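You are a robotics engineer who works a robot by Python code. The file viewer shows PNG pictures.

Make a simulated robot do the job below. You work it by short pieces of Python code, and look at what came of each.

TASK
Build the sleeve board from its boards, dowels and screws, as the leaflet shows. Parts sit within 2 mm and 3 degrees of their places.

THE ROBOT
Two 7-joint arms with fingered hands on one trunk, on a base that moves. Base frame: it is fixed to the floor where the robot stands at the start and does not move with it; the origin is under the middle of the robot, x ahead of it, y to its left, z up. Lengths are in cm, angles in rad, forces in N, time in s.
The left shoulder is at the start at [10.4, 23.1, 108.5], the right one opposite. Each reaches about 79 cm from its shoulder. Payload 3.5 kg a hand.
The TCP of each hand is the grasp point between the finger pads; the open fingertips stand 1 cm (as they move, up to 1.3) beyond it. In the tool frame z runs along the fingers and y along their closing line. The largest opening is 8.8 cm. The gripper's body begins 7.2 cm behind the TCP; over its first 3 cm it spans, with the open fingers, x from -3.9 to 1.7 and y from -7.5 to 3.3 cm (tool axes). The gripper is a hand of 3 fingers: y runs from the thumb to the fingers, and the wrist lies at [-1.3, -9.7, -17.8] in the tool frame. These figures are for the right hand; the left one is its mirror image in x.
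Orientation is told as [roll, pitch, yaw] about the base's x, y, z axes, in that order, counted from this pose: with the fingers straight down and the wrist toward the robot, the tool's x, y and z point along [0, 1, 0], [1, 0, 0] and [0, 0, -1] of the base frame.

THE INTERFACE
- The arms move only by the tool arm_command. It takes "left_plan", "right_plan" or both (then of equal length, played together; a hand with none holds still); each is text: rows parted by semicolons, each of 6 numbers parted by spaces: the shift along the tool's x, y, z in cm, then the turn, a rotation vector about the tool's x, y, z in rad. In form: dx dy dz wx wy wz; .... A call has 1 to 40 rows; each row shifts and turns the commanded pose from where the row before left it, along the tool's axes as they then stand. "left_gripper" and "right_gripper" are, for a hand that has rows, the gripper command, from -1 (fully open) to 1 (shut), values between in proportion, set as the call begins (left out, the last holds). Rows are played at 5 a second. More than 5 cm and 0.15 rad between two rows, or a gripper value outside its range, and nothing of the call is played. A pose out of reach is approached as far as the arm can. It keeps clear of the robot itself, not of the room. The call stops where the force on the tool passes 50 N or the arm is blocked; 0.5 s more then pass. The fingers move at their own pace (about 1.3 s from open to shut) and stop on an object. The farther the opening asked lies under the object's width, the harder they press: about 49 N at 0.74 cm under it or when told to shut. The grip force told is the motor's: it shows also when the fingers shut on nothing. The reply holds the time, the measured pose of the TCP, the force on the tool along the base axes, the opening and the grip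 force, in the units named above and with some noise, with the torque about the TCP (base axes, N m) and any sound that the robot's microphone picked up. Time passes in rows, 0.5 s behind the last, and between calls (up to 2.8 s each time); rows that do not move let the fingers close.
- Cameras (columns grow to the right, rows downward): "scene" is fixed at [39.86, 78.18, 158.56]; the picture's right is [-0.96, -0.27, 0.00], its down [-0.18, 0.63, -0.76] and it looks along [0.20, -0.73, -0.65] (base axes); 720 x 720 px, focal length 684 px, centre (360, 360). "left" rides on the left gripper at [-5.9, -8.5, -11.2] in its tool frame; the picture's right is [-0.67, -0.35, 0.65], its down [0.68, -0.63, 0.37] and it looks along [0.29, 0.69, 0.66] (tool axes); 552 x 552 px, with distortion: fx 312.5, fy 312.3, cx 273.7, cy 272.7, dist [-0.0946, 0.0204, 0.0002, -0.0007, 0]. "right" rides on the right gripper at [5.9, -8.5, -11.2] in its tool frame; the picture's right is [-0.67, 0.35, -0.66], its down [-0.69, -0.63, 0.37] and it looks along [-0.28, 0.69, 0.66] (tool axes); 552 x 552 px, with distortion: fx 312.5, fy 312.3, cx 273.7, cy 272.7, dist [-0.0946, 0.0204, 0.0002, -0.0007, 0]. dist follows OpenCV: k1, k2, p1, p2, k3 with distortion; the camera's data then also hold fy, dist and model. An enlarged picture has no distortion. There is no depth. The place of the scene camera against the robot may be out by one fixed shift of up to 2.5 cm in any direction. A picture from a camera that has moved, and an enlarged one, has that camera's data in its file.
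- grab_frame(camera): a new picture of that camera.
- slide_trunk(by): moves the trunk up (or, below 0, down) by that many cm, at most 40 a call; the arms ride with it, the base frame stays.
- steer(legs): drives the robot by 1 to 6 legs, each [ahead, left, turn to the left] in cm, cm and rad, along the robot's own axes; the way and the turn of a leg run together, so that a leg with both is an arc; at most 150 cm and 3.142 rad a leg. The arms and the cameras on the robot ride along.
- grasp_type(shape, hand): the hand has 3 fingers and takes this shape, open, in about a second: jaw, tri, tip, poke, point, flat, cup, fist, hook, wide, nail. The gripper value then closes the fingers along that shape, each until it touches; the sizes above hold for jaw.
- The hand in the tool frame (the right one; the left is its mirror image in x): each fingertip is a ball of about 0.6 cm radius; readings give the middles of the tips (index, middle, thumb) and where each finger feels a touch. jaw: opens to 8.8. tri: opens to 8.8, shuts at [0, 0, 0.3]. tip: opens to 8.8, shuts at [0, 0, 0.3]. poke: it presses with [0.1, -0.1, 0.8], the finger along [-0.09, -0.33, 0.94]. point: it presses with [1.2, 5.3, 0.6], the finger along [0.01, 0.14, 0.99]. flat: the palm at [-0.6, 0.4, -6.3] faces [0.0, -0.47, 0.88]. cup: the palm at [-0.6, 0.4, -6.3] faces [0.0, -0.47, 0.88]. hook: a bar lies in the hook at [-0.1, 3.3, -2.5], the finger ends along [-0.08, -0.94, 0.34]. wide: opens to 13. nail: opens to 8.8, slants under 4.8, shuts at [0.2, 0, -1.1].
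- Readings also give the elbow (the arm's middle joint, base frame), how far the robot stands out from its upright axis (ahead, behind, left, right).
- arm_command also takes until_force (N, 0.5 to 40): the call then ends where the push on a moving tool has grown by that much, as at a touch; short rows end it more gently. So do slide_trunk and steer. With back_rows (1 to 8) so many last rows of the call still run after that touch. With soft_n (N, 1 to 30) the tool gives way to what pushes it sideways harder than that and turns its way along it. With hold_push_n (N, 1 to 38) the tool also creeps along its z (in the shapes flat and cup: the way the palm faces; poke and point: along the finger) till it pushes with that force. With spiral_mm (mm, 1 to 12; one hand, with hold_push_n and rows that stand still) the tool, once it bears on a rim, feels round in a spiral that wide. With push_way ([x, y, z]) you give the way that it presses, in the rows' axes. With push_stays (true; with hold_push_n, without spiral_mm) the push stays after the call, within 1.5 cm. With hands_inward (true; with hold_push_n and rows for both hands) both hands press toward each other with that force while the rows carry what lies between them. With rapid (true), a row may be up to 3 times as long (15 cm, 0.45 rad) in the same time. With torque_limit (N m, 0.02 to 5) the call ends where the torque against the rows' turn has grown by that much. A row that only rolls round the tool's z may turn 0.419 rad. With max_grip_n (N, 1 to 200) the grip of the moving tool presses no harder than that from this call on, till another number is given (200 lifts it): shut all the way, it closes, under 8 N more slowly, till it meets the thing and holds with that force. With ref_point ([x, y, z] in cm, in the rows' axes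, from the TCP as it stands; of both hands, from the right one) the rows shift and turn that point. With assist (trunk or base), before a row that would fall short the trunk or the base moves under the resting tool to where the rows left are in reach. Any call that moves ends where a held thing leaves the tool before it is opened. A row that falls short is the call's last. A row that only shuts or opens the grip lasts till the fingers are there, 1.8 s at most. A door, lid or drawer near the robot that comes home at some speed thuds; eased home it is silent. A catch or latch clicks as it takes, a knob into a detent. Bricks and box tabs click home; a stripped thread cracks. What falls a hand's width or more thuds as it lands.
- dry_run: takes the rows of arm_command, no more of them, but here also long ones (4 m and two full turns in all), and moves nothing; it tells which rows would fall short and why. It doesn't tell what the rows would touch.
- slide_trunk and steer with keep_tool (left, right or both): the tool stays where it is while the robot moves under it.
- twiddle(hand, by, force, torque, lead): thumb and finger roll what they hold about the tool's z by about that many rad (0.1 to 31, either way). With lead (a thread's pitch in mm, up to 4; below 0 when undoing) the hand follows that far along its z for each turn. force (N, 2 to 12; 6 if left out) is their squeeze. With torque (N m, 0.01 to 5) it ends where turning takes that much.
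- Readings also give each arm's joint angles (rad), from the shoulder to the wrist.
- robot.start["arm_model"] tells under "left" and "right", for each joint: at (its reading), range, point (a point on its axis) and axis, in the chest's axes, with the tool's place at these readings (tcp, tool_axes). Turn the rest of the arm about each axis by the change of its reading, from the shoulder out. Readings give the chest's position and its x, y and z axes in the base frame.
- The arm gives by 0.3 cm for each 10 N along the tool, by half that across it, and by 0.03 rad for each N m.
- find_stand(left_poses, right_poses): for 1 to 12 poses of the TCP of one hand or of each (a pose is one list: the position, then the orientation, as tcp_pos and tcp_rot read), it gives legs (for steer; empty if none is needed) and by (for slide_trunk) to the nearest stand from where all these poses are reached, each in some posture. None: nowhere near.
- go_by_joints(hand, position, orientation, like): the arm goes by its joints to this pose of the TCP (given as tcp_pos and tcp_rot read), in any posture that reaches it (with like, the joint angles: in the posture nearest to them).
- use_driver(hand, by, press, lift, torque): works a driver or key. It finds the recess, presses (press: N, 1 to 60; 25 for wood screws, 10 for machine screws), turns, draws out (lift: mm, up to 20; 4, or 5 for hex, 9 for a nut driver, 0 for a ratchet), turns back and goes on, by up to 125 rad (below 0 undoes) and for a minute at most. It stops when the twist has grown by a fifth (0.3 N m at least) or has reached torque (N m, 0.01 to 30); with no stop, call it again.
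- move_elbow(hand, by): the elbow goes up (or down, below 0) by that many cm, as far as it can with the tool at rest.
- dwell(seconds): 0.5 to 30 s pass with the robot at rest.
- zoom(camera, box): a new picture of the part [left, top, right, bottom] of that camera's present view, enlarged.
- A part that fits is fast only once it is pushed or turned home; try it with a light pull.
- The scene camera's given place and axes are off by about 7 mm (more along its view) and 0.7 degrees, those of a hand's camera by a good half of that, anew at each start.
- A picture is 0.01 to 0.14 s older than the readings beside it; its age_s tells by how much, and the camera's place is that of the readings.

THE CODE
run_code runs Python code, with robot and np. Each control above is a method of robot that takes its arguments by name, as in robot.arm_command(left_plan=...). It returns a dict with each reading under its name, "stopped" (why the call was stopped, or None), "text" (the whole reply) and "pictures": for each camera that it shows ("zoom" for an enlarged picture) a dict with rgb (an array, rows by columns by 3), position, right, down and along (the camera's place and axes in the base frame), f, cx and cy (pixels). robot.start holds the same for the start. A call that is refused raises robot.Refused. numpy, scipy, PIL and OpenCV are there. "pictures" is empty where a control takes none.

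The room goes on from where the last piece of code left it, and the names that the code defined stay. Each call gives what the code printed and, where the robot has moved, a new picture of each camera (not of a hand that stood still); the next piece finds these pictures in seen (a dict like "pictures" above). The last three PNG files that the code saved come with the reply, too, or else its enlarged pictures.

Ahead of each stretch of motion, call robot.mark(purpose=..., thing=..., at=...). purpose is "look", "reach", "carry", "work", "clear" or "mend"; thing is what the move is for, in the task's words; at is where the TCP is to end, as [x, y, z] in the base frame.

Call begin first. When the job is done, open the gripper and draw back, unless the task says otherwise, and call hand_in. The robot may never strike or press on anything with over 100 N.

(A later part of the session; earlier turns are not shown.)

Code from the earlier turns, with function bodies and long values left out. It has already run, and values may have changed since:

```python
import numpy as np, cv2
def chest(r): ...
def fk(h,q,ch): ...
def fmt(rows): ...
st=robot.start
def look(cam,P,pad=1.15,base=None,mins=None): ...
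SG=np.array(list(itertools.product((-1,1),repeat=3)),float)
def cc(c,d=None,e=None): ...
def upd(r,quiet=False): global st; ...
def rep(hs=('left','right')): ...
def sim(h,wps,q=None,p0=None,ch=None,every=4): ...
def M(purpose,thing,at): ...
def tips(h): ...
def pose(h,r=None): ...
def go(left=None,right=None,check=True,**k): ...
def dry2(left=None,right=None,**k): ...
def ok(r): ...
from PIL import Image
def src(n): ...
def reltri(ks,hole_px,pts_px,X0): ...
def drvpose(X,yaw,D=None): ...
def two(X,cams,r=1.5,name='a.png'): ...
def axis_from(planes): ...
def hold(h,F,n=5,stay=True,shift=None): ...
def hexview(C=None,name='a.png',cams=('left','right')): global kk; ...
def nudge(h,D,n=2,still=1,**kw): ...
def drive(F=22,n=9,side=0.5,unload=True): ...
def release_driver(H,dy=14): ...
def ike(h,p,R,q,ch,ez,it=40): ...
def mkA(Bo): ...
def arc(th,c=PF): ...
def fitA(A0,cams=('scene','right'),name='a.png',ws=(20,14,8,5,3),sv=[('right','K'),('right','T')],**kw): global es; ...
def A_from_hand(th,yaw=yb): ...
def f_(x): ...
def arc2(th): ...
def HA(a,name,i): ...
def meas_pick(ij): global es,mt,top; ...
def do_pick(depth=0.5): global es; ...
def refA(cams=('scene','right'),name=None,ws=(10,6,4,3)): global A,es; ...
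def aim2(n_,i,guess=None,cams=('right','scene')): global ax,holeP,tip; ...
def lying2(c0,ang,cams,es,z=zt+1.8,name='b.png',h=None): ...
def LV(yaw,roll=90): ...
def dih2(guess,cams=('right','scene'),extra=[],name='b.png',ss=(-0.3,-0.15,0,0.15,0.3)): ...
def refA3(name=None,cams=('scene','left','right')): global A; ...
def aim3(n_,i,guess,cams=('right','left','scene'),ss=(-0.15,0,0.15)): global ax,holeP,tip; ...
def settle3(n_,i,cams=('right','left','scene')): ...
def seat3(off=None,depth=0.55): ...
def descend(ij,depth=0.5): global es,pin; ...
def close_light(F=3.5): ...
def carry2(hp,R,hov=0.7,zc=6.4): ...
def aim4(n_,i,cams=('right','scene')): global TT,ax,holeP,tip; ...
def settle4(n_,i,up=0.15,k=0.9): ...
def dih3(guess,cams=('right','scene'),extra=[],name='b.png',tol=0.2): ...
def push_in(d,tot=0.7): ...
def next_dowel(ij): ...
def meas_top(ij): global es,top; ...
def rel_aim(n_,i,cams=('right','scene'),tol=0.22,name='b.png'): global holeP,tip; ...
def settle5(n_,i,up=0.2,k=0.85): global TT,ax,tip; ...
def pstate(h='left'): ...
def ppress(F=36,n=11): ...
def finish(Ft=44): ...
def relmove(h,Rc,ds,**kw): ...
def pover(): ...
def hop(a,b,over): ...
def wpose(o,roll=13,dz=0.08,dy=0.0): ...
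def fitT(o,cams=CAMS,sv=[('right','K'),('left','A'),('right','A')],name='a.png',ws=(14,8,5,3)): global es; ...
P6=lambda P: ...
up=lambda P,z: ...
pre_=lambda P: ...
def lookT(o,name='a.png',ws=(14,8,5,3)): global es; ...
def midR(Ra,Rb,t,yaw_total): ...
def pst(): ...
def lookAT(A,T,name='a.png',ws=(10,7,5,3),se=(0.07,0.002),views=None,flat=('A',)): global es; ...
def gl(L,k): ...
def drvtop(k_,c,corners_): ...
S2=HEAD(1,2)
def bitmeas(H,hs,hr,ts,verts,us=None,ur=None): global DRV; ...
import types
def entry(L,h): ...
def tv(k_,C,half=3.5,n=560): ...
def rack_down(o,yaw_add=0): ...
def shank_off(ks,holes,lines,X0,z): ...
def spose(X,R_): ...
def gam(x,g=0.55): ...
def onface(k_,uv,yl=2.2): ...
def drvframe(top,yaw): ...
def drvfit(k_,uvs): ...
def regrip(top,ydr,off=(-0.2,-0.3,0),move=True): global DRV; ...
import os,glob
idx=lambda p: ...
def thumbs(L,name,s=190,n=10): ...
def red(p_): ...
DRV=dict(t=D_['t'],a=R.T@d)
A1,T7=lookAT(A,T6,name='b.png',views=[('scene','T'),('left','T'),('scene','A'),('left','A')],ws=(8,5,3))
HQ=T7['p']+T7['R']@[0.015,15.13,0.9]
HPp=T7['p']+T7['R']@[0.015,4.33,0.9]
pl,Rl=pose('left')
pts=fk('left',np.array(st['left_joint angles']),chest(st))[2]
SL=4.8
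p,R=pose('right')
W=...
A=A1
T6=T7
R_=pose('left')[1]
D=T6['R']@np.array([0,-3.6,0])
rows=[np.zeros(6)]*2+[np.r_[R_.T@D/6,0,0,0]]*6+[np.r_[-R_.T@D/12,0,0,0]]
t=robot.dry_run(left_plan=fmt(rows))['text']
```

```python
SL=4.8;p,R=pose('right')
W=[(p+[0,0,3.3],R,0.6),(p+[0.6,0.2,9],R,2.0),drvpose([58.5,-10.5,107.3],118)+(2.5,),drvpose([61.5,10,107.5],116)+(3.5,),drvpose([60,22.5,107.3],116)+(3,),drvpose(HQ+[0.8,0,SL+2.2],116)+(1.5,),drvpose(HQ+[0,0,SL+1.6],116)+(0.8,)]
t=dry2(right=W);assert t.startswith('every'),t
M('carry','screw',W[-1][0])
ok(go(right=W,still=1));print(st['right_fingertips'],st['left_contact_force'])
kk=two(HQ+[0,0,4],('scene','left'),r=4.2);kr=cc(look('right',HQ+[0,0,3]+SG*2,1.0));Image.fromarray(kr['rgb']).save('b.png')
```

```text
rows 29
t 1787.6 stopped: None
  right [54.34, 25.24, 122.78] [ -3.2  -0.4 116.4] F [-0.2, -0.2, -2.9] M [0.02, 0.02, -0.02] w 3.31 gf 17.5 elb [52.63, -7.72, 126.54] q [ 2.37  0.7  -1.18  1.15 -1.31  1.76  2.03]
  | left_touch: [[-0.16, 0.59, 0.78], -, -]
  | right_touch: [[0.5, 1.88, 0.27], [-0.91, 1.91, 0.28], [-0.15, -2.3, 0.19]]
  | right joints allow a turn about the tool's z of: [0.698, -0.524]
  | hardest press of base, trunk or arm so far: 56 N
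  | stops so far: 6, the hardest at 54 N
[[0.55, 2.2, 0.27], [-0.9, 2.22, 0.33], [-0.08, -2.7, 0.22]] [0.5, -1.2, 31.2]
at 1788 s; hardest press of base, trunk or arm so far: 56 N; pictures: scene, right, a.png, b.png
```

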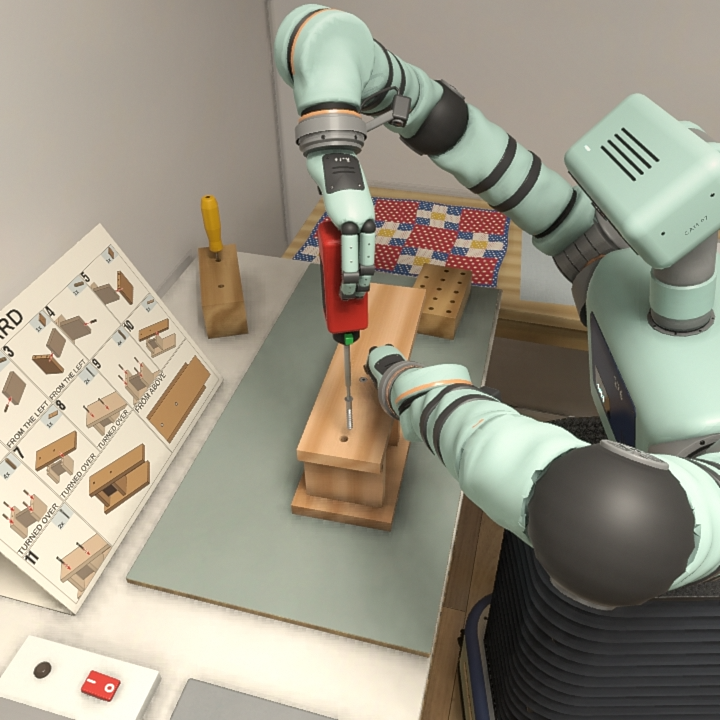

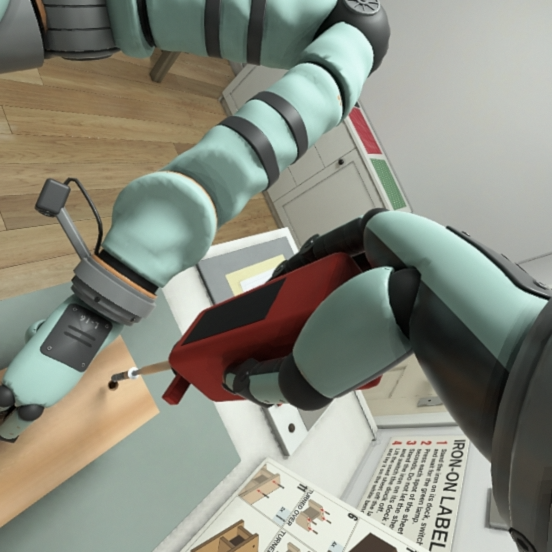

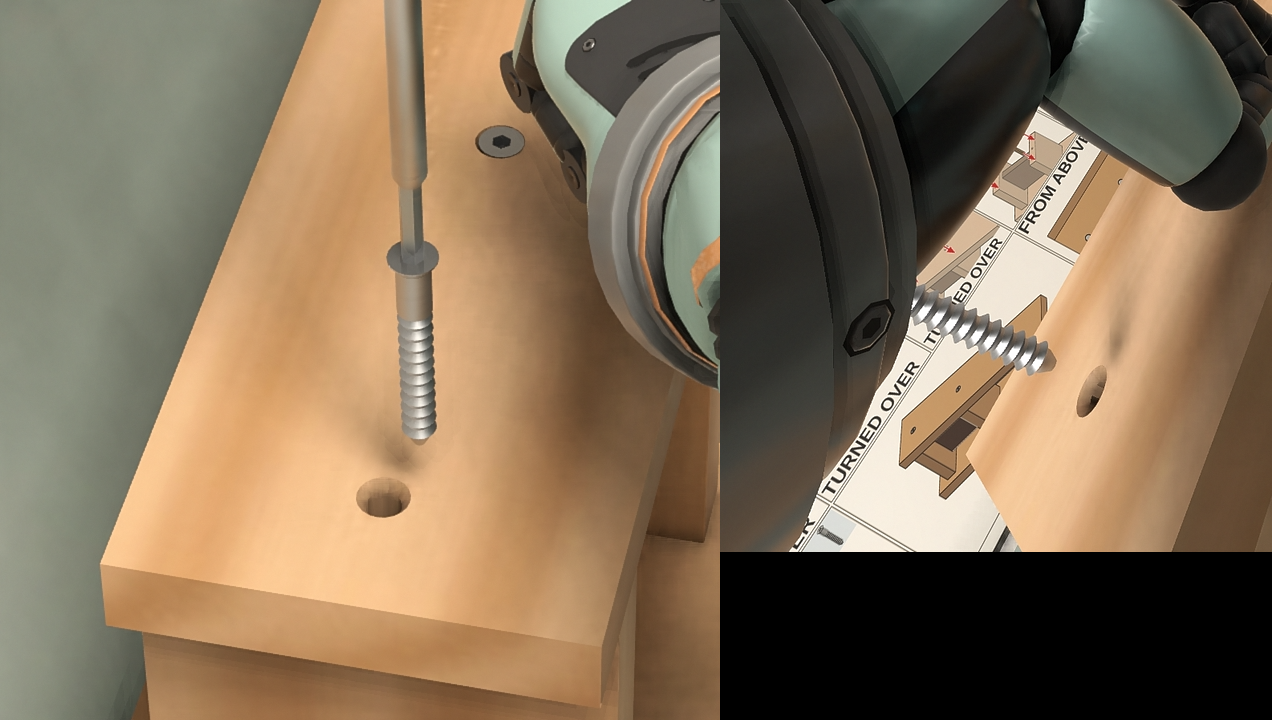

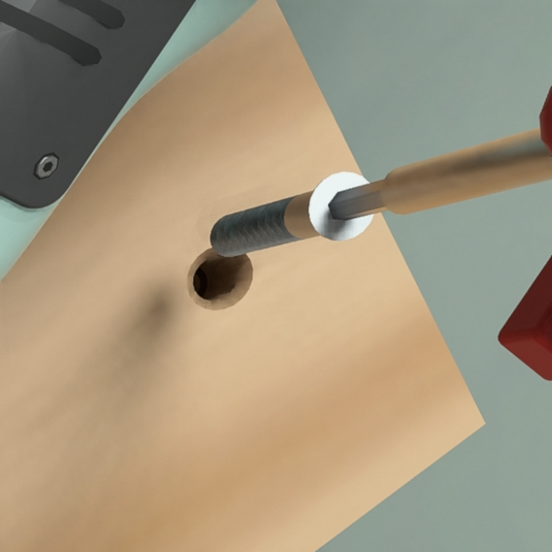

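```python
o=reltri(kk,[(383,497),(1091-720,391)],[[(419,440),(1053-720,362)]],HQ)[0]
oh=reltri([kk[0],kr],[(383,497),(220,277)],[[(413,257),(343,206)]],HQ)[0]
ds=(o-oh)/np.linalg.norm(o-oh);print('screw',ds,np.linalg.norm(o-oh))
d=axis_from([(kk[0],(413,257),(404,0)),(kr,(343,206),(540,155))])
p,R=pose('right');print('bit in tool',R.T@(HQ+oh+0.25*d-p),R.T@d,DRV)
```

```text
[-0.688 -0.268  1.577] [0.026, 0.026]
[-0.689 -0.196  6.564] [0.008, 0.008]
screw [ 0.    -0.015 -1.   ] 4.987445167745408
axis [-0.009  0.    -1.   ] lean [-0.5  0. ] cond [1.36 0.38]
bit in tool [ 0.44  -0.319 16.732] [ 0.063 -0.003  0.998] {'t': array([-0.238, -0.352, 16.692]), 'a': array([ 0.05 , -0.012,  0.999])}
at 1788 s; hardest press of base, trunk or arm so far: 56 N; pictures: none, as the robot has not moved
```

```python
DRV=dict(t=R.T@(HQ+oh+0.25*d-p),a=R.T@d)
nudge('right',[-o[0],-o[1],-(o[2]-0.45)],n=4,still=1)
kk=two(HQ+[0,0,0.6],('scene','left'),r=1.3)
```

```text
at 1789 s; hardest press of base, trunk or arm so far: 56 N; pictures: scene, right, a.png
```

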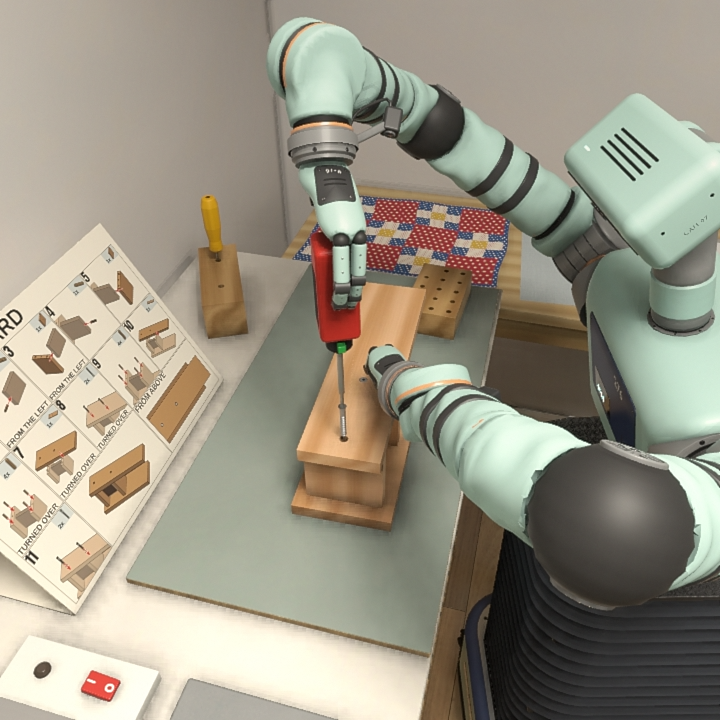

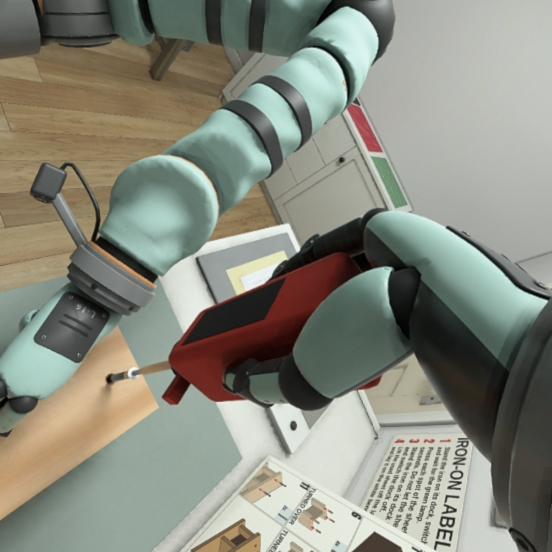

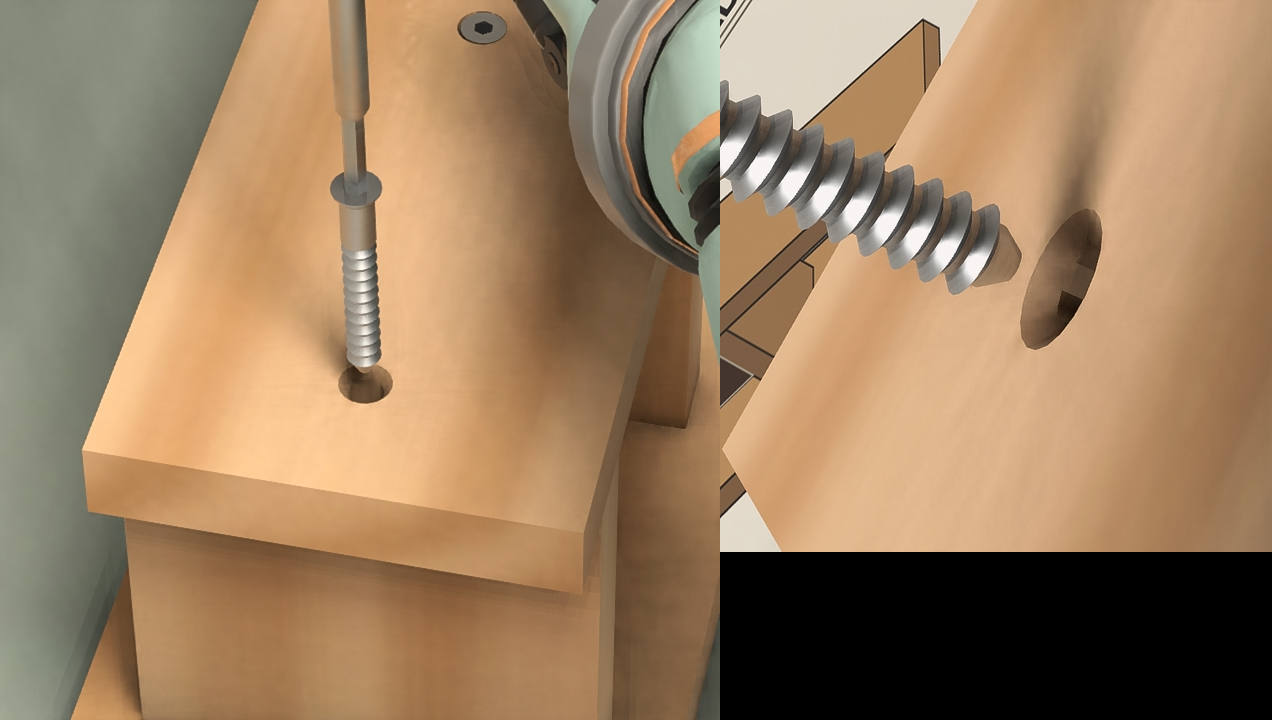

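```python
o=reltri(kk,[(365,383),(1061-720,279)],[[(365,369),(1015-720,264)]],HQ)[0]
M('work','screw',pose('right')[0]-[0,0,2.6])
p0=pose('right')[0];R_=pose('right')[1];rows=[np.r_[R_.T@np.array([-o[0]*0.7,-o[1]*0.7,-0.15]),0,0,0]]+[np.r_[R_.T@np.array([0,0,-0.22]),0,0,0]]*14
r=ok(upd(robot.arm_command(right_plan=fmt(rows),until_force=3.5),True));rep(('right',));print('tip z',o[2]+pose('right')[0][2]-p0[2])
kk=two(HQ+[0,0,5],('scene','right'),r=4.2)
```

```text
[-0.02   0.048  0.483] [0.018, 0.018]
t 1792.3 stopped: stopped in row 14 (right hand): the force on the tool changed by as much as was asked; the commanded pose now lies on the row's line, as far along as the tool got
  right [55.21, 25.61, 119.1] [ -3.2  -0.4 116.4] F [-0.4, 0.8, -2.7] M [-0.04, 0.01, 0.0] w 3.31 gf 18.2 elb [54.17, -8.65, 124.63] q [ 2.29  0.72 -1.18  1.25 -1.31  1.67  2.08]
  | left_touch: [[-0.17, 0.58, 0.8], -, -]
  | right_touch: [[0.51, 1.93, 0.26], [-0.91, 1.89, 0.28], [-0.07, -2.29, 0.24]]
  | right joints allow a turn about the tool's z of: [0.698, -0.698]
  | hardest press of base, trunk or arm so far: 56 N
  | stops so far: 6, the hardest at 54 N
  | stopped in row 14 (right hand): the force on the tool changed by as much as was asked; the commanded pose now lies on the row's line, as far along as the tool got
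tip z -2.1667055636719255
at 1792 s; hardest press of base, trunk or arm so far: 56 N; pictures: scene, right, a.png
```

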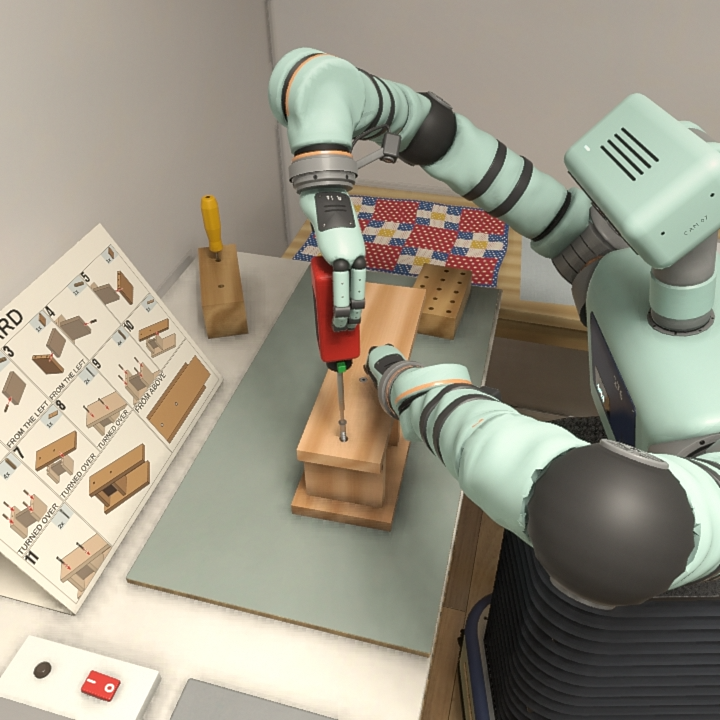

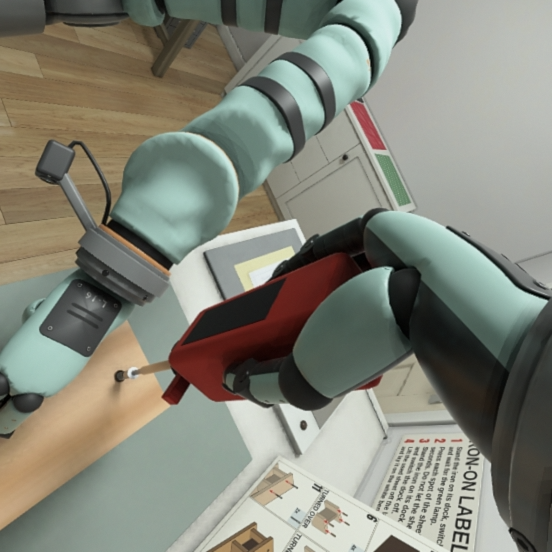

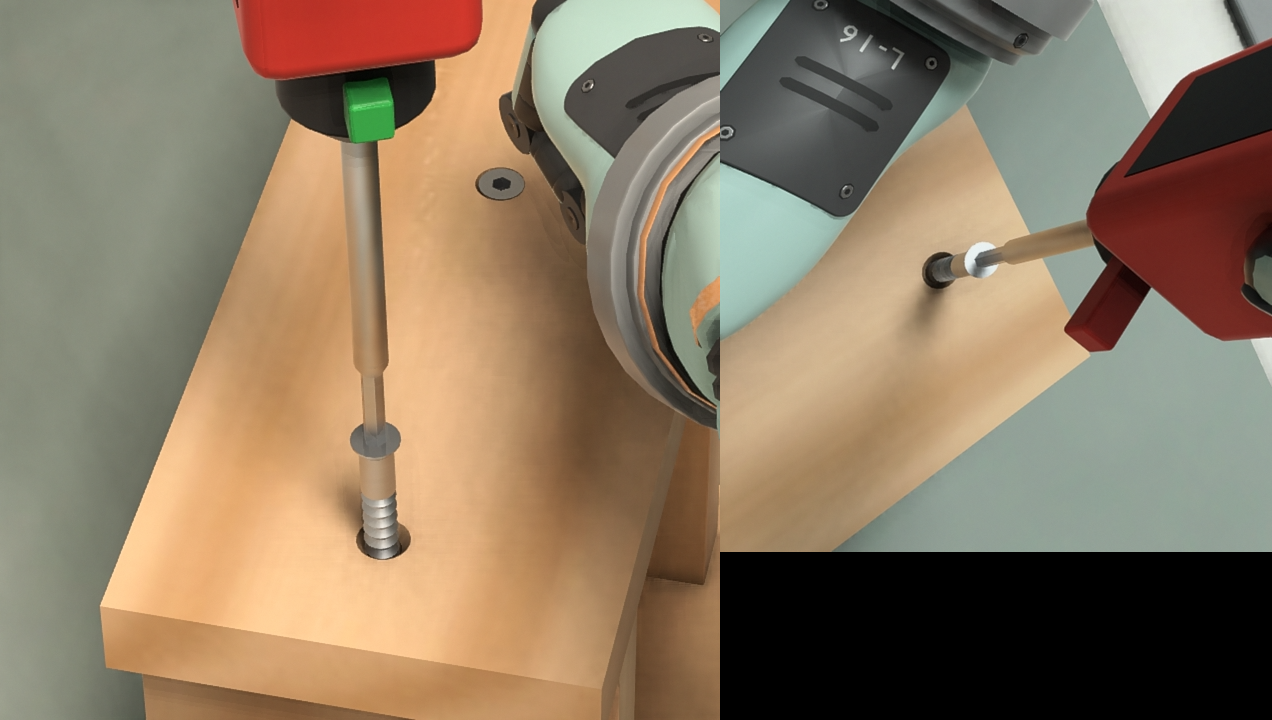

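```python
d=axis_from([(kk[0],(375,439),(360,142)),(kk[1],(262,259),(369,234))]);oh=reltri(kk,[(383,540),(219,270)],[[(375,439),(262,259)]],HQ)[0];print(st['right_fingertips'])
R_=pose('right')[1]
corr_=np.r_[(d[:2]*17*0.6-oh[:2]*0.6),0];print(corr_)
corr_=np.clip(corr_,-0.3,0.3)
rows=[np.r_[R_.T@(np.array([0,0,-0.16])+corr_/2),0,0,0],np.r_[R_.T@(corr_/2),0,0,0]]
r=ok(upd(robot.arm_command(right_plan=fmt(rows),right_gripper=1,max_grip_n=36),True));rep(('right',));print(st['right_fingertips'])
kk=two(HQ+[0,0,5],('scene','right'),r=4.2)
```

```text
axis [-0.018  0.013 -1.   ] lean [-1.   0.7] cond [1.35 0.41]
[0.061 0.12  2.959] [0.002, 0.002]
[[0.55, 2.2, 0.27], [-0.9, 2.22, 0.33], [-0.08, -2.7, 0.22]]
[-0.215  0.057  0.   ]
t 1793.1 stopped: None
  right [54.89, 25.55, 119.12] [ -3.3  -0.5 116.4] F [0.6, -0.6, 2.4] M [-0.01, 0.03, -0.01] w 2.64 gf 36.0 elb [54.17, -8.65, 124.63] q [ 2.29  0.72 -1.18  1.27 -1.31  1.66  2.09]
  | left_touch: [[-0.13, 0.57, 0.77], -, -]
  | right_touch: [[0.92, 1.77, 0.35], [-0.84, 1.92, 0.33], [-0.2, -2.32, 0.15]]
  | right joints allow a turn about the tool's z of: [0.698, -0.698]
  | hardest press of base, trunk or arm so far: 56 N
  | stops so far: 6, the hardest at 54 N
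[[0.85, 2.15, 0.31], [-0.79, 2.21, 0.35], [-0.19, -2.63, 0.14]]
at 1793 s; hardest press of base, trunk or arm so far: 56 N; pictures: scene, right, a.png
```

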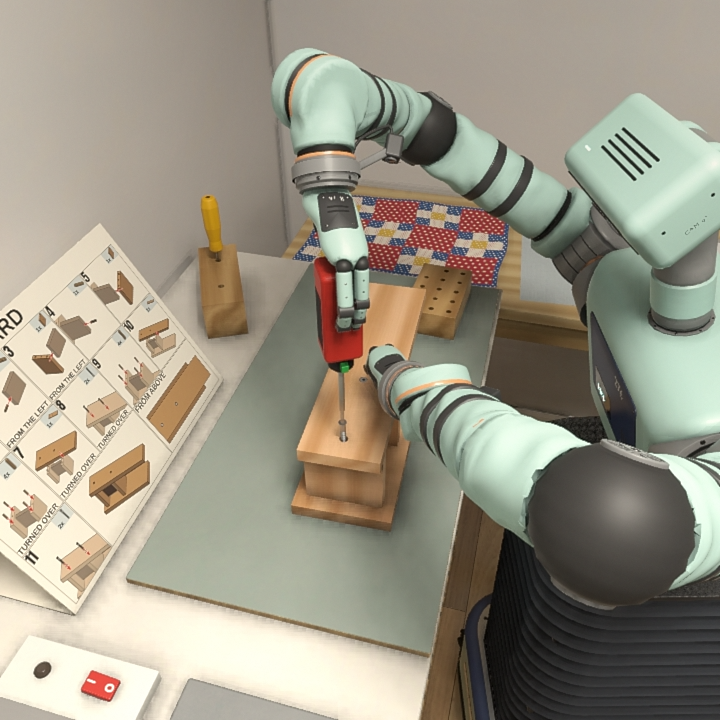

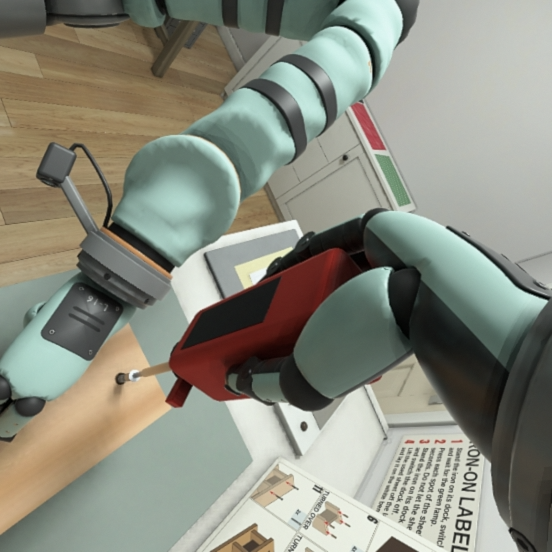

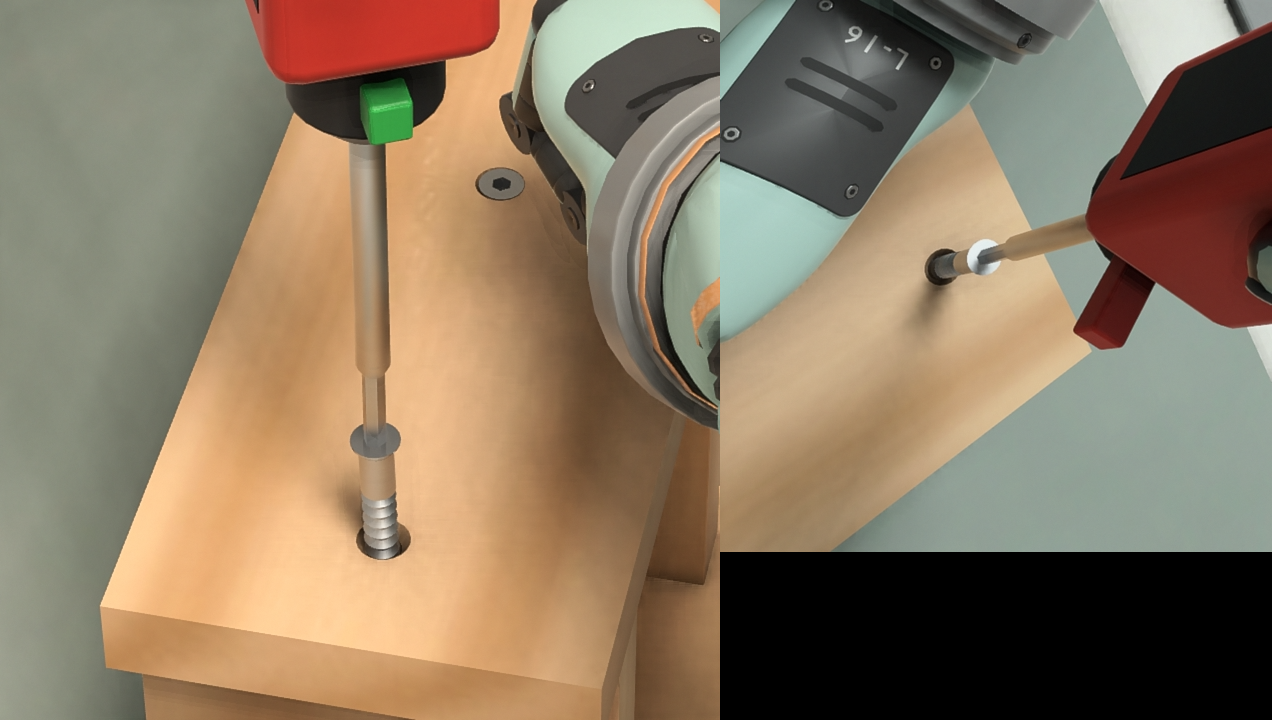

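```python
import inspect
p,R=pose('right')
M('work','screw',p+[0,0,-2.9])
drive(27,18,0.5)
kk=two(HQ+[0,0,.8],('scene','right'),r=1.6)
```

```text
1797.2 None [53.97, 25.26, 116.85] [ -3.   -1.5 117.7] F [-4.0, 2.6, 16.5] M [0.25, 0.37, 0.65] [[0.52, 1.56, 0.15], [-0.7, 2.49, 0.41], [-2.56, -2.1, -0.37]] | L [52.65, 16.69, 100.3] [3.0, -2.2, 30.3] []
1798.2 None [54.33, 25.31, 116.81] [ -2.6  -1.1 117.3] F [-2.8, 1.8, 2.1] M [0.26, 0.45, 0.41] [[0.5, 1.69, 0.21], [-0.63, 2.56, 0.38], [-2.43, -2.11, -0.34]] | L [52.67, 16.68, 100.31] [1.7, -1.7, 30.3] []
at 1798 s; hardest press of base, trunk or arm so far: 56 N; pictures: scene, right, a.png
```

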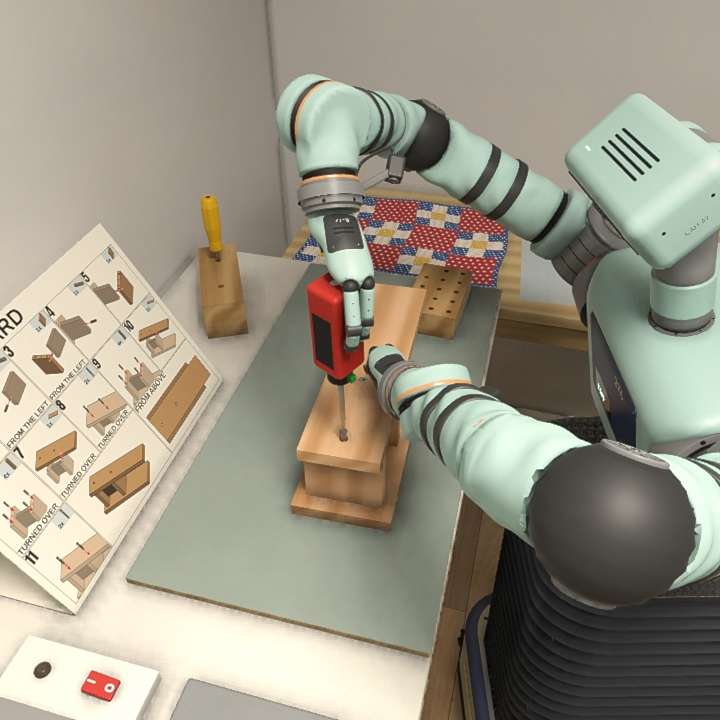

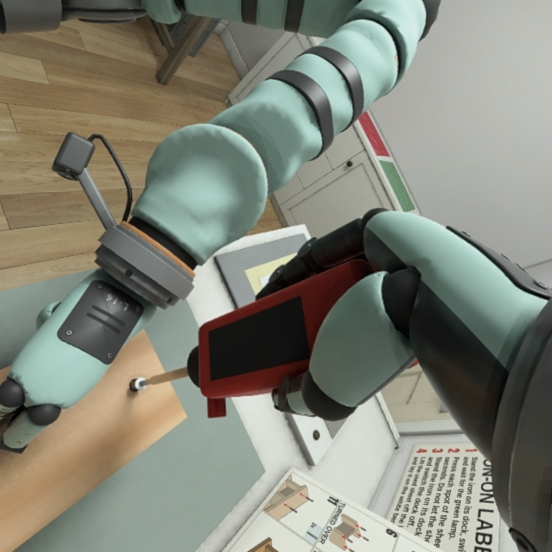

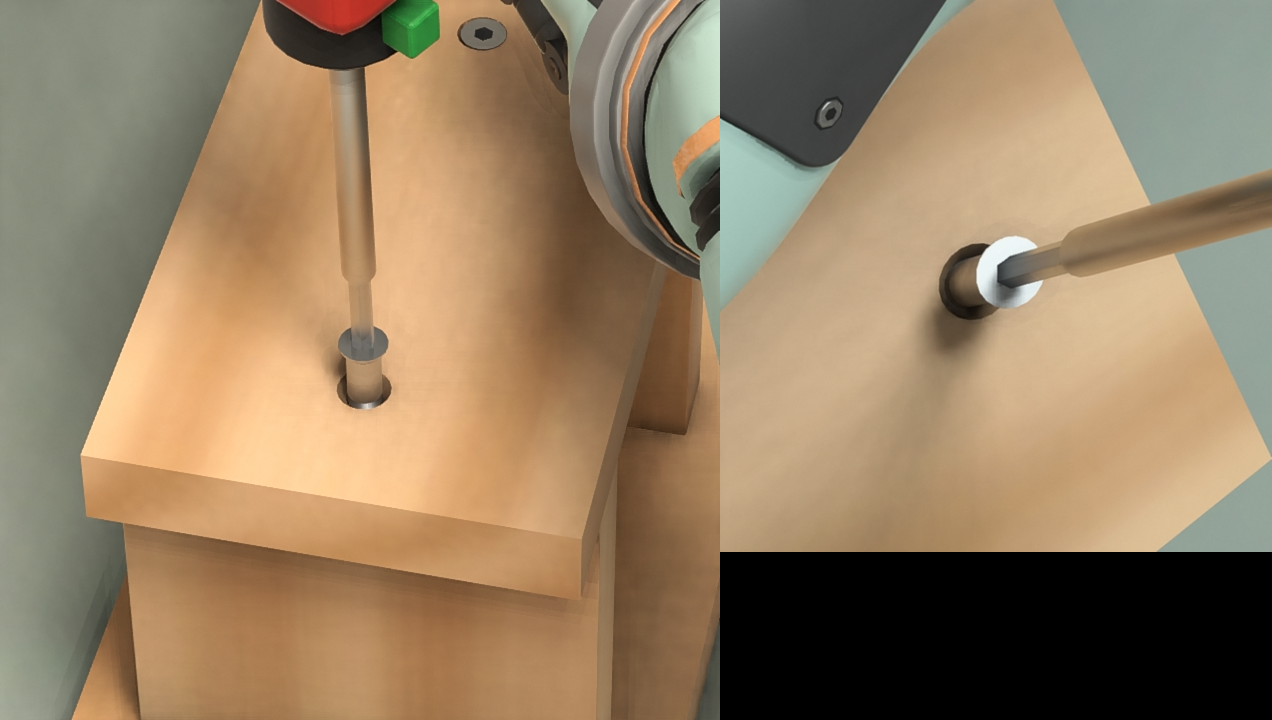

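```python
drive(28,14,0.3)
kk=two(HQ+[0,0,.8],('scene','right'),r=1.6)
```

```text
1801.6 None [54.02, 25.17, 115.86] [ -3.3  -1.5 117.9] F [-3.0, -0.6, 21.9] M [0.5, 0.36, 0.92] [[0.52, 1.32, 0.17], [-0.63, 2.56, 0.38], [-2.92, -1.99, -0.65]] | L [52.64, 16.7, 100.3] [3.6, -1.3, 33.2] []
1802.6 None [54.1, 25.2, 115.98] [ -2.9  -1.3 117.3] F [-3.1, 1.2, 1.6] M [0.31, 0.37, 0.54] [[0.52, 1.48, 0.22], [-0.63, 2.56, 0.38], [-2.68, -2.05, -0.48]] | L [52.66, 16.69, 100.3] [1.7, -2.7, 32.0] []
at 1803 s; hardest press of base, trunk or arm so far: 56 N; pictures: scene, right, a.png
```

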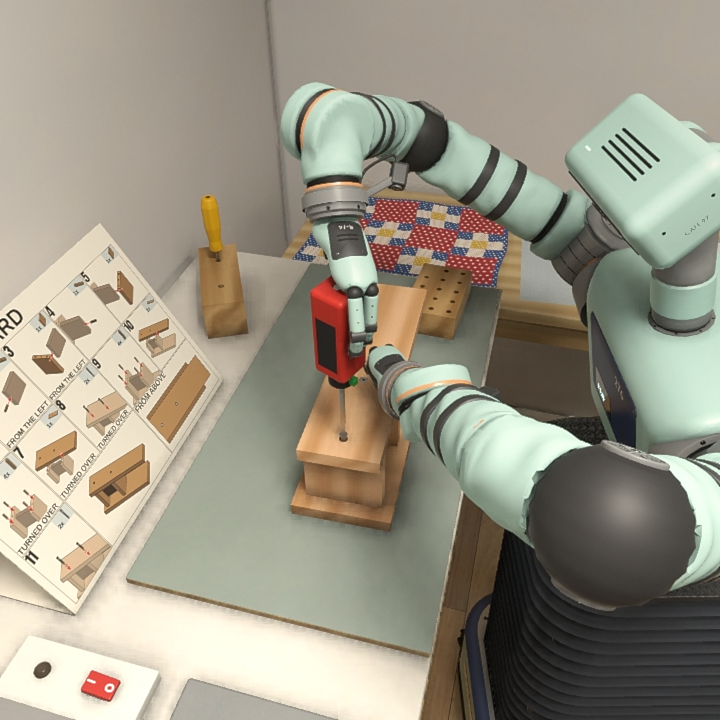

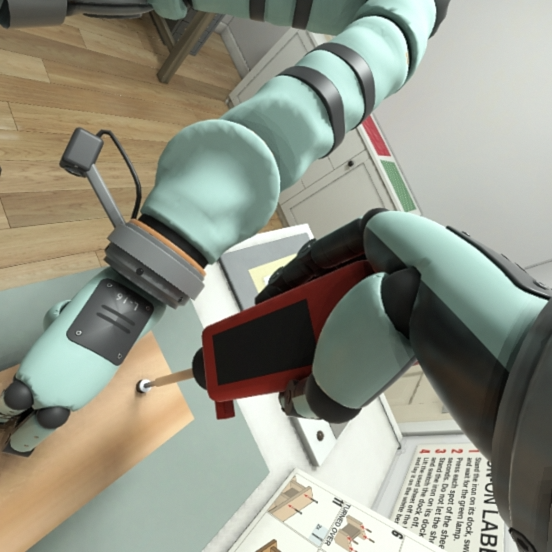

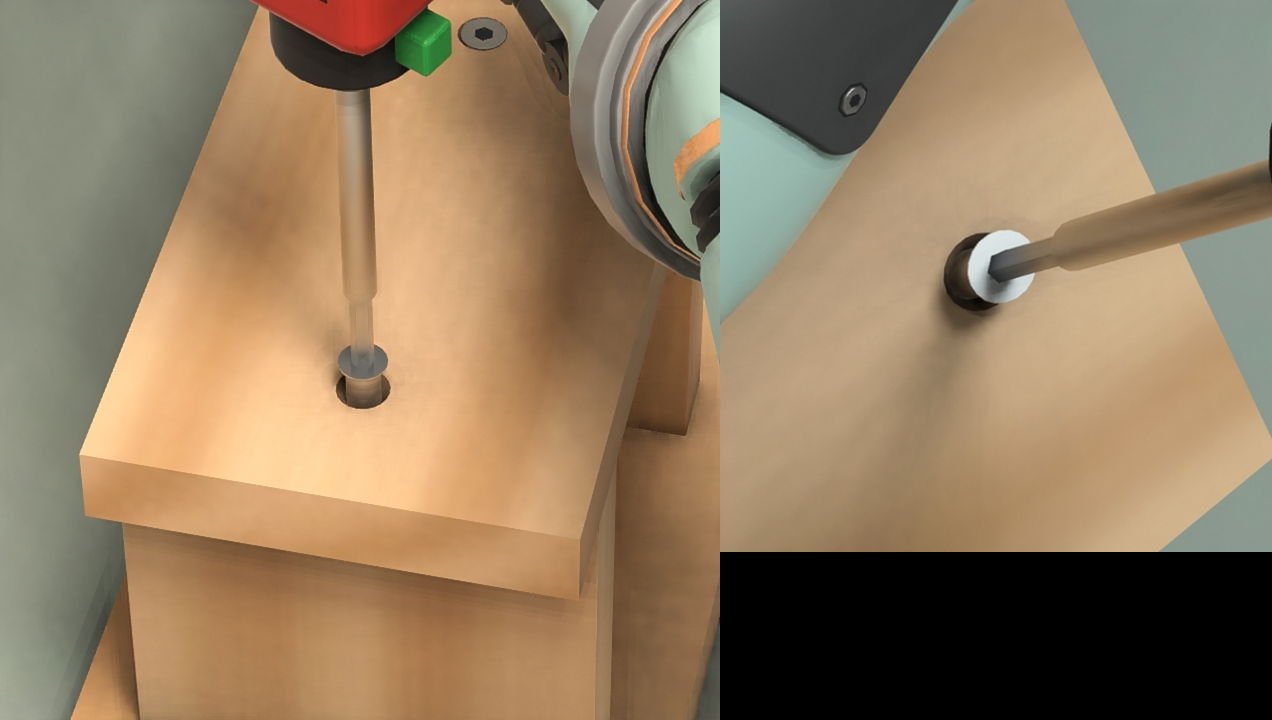

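```python
d=axis_from([(kk[0],(361,300),(352,92)),(kk[1],(1060-720,247),(1262-720,183))])
reltri(kk,[(363,389),(975-720,272)],[[(363,361),(1001-720,266)]],HQ)
print(st['text'])
```

```text
axis [ 0.015 -0.074 -0.997] lean [ 0.9 -4.2] cond [1.37 0.37]
[-0.008  0.022  0.835] [0.017, 0.017]
clock: 1802.6
left_tcp_pos: [52.66, 16.69, 100.3]
left_tcp_rot: [-0.089, -0.391, -0.847]
left_contact_force: [1.7, -2.7, 32.0]
left_still pressing with: 32
left_ft_torque: [-0.21, -0.15, -0.02]
left_grip_width: 0.0
left_gripper_force: 0.1
left_shape: poke
left_fingertips: [[0.01, 0.26, 0.31], [0.73, -0.31, -3.87], [-0.55, -0.31, -3.36]]
left_touch: [[-0.11, 0.59, 0.79], -, -]
left_joint angles: [2.484, 1.129, -2.047, 2.328, 0.457, -0.199, 1.827]
left_elbow: [31.38, 51.68, 126.94]
right_tcp_pos: [54.1, 25.2, 115.98]
right_tcp_rot: [-0.051, -0.022, 2.047]
right_contact_force: [-3.1, 1.2, 1.6]
right_ft_torque: [0.31, 0.37, 0.54]
right_grip_width: 2.78
right_gripper_force: 36.5
right_shape: jaw
right_fingertips: [[0.52, 1.48, 0.22], [-0.63, 2.56, 0.38], [-2.68, -2.05, -0.48]]
right_touch: [[0.33, 1.34, 0.2], [-0.83, 2.4, 0.35], [-2.5, -1.85, -0.45]]
right_joint angles: [2.213, 0.761, -1.154, 1.408, -1.304, 1.564, 2.157]
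right_elbow: [55.09, -10.02, 122.72]
right joints allow a turn about the tool's z of: [0.524, -1.047]
trunk travel left (down, up): [-15.0, 30.4]
robot x, y, heading: [12.36, 7.85, 0.268]
stands out: [52.9, 26.2, 45.0, 35.1]
chest position: [16.54, 8.96, 106.69]
chest axes: [[0.9357, 0.2568, -0.2419], [-0.2647, 0.9643, -0.0004], [0.2332, 0.0644, 0.9703]]
hardest press of base, trunk or arm so far: 56 N
stops so far: 6, the hardest at 54 N
at 1803 s; hardest press of base, trunk or arm so far: 56 N; pictures: none, as the robot has not moved
```

```python
def drive2(F,n,sv,unload=True):
    R_=pose('right')[1];sv=R_.T@np.array([sv[0],sv[1],0.])
    rows=[np.r_[sv/4 if 1<=i<5 else np.zeros(3),0,0,0] for i in range(n)]
    r=upd(robot.arm_command(right_plan=fmt(rows),hold_push_n=F,push_way=list(R_.T@np.array([0,0,-1.]))),True);a=dict(st)
    if unload:
        up=max(0,0.034*(st['right_contact_force'][2]+3.3))
        upd(robot.arm_command(right_plan=fmt([np.r_[R_.T@np.array([0,0,up]),0,0,0]])),True)
    for s_ in (a,st):
        print(s_['clock'],s_['stopped'],s_['right_tcp_pos'],np.degrees(s_['right_tcp_rot']).round(1),'F',s_['right_contact_force'],'M',s_['right_ft_torque'],s_['right_fingertips'],'| L',s_['left_tcp_pos'],s_['left_contact_force'],[l for l in s_['text'].split('\n') if 'heard' in l or 'sound' in l])
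drive2(29,15,(-0.15,-0.55))
kk=two(HQ+[0,0,.8],('scene','right'),r=1.6)
```

```text
1805.8 None [53.5, 24.69, 114.95] [ -4.3  -2.2 119.3] F [-2.5, 4.2, 26.4] M [0.79, 0.06, 1.66] [[0.42, 1.33, 0.18], [-0.57, 2.52, 0.35], [-3.1, -2.0, -0.71]] | L [52.55, 16.8, 100.34] [4.0, -2.4, 32.8] ['heard: click']
1806.5 None [53.79, 24.71, 115.03] [ -3.4  -1.9 119.2] F [-2.1, 3.2, 3.0] M [0.5, 0.33, 1.54] [[0.49, 1.3, 0.27], [-0.57, 2.52, 0.35], [-3.1, -2.0, -0.71]] | L [52.6, 16.78, 100.35] [1.9, -3.2, 32.5] []
at 1806 s; hardest press of base, trunk or arm so far: 56 N; pictures: scene, right, a.png
```

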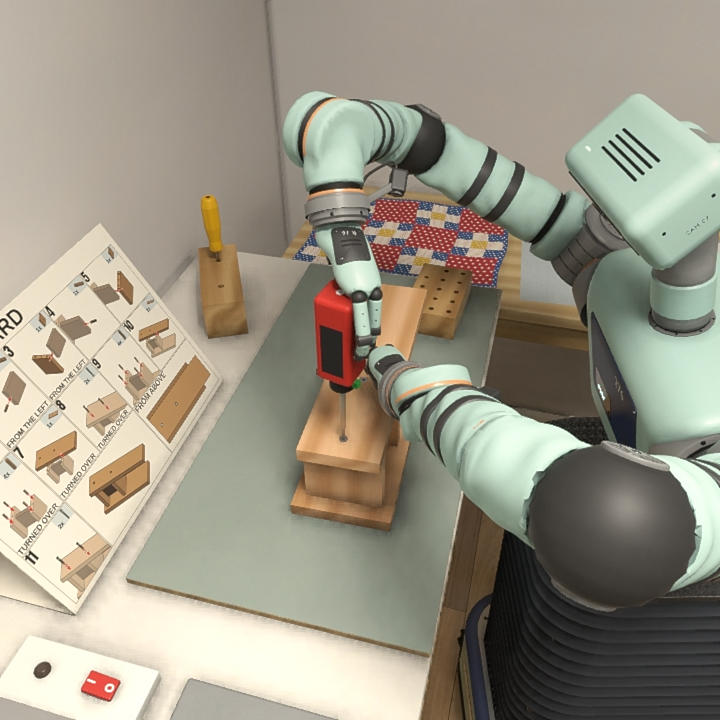

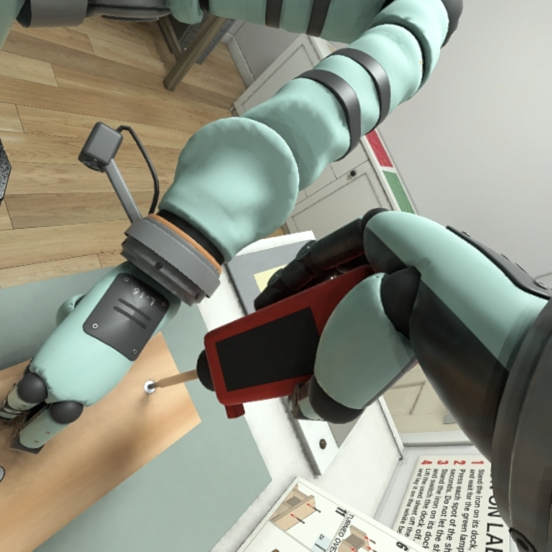

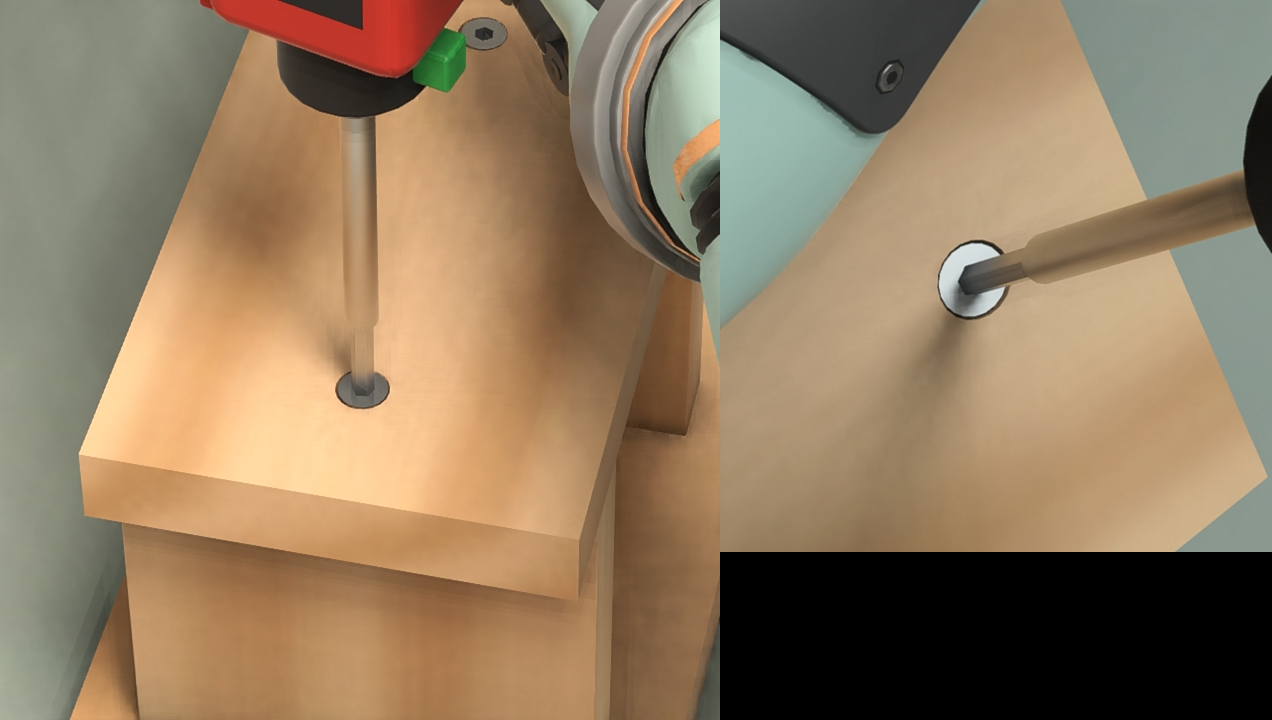

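```python
release_driver(HQ)
kk=two(HQ+[0,0,1.5],('scene','right'),r=2.5)
```

```text
t 1807.7 stopped: None
  right [54.03, 24.12, 115.25] [ -3.2  -1.  130.7] F [-0.9, 0.6, 3.8] M [0.14, 0.04, 0.19] w 2.75 gf 26.9 elb [55.63, -9.23, 121.92] q [ 2.19  0.74 -1.15  1.35 -1.26  1.7   1.85]
  | left_touch: [[-0.12, 0.4, 0.76], -, -]
  | right_touch: [[0.59, 1.12, 0.2], [-0.89, 2.26, 0.31], [-2.29, -2.02, -0.41]]
  | right joints allow a turn about the tool's z of: [0.698, -0.873]
  | hardest press of base, trunk or arm so far: 56 N
  | stops so far: 6, the hardest at 54 N
t 1808.8 stopped: None
  right [54.13, 24.22, 117.48] [ -2.9  -0.7 130.1] F [-0.5, -0.1, -3.9] M [-0.06, 0.07, 0.01] w 2.6 gf 26.3 elb [54.74, -8.53, 123.48] q [ 2.24  0.72 -1.16  1.27 -1.26  1.76  1.82]
  | left_touch: [[-0.09, 0.54, 0.8], -, -]
  | right_touch: [[0.53, 1.21, 0.2], [-0.9, 2.29, 0.49], [-2.32, -1.92, -0.36]]
  | right joints allow a turn about the tool's z of: [0.873, -0.698]
  | hardest press of base, trunk or arm so far: 56 N
  | stops so far: 6, the hardest at 54 N
[[0.89, 1.47, 0.2], [-0.71, 2.51, 0.47], [-2.47, -1.99, -0.3]]
at 1809 s; hardest press of base, trunk or arm so far: 56 N; pictures: scene, right, a.png
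```

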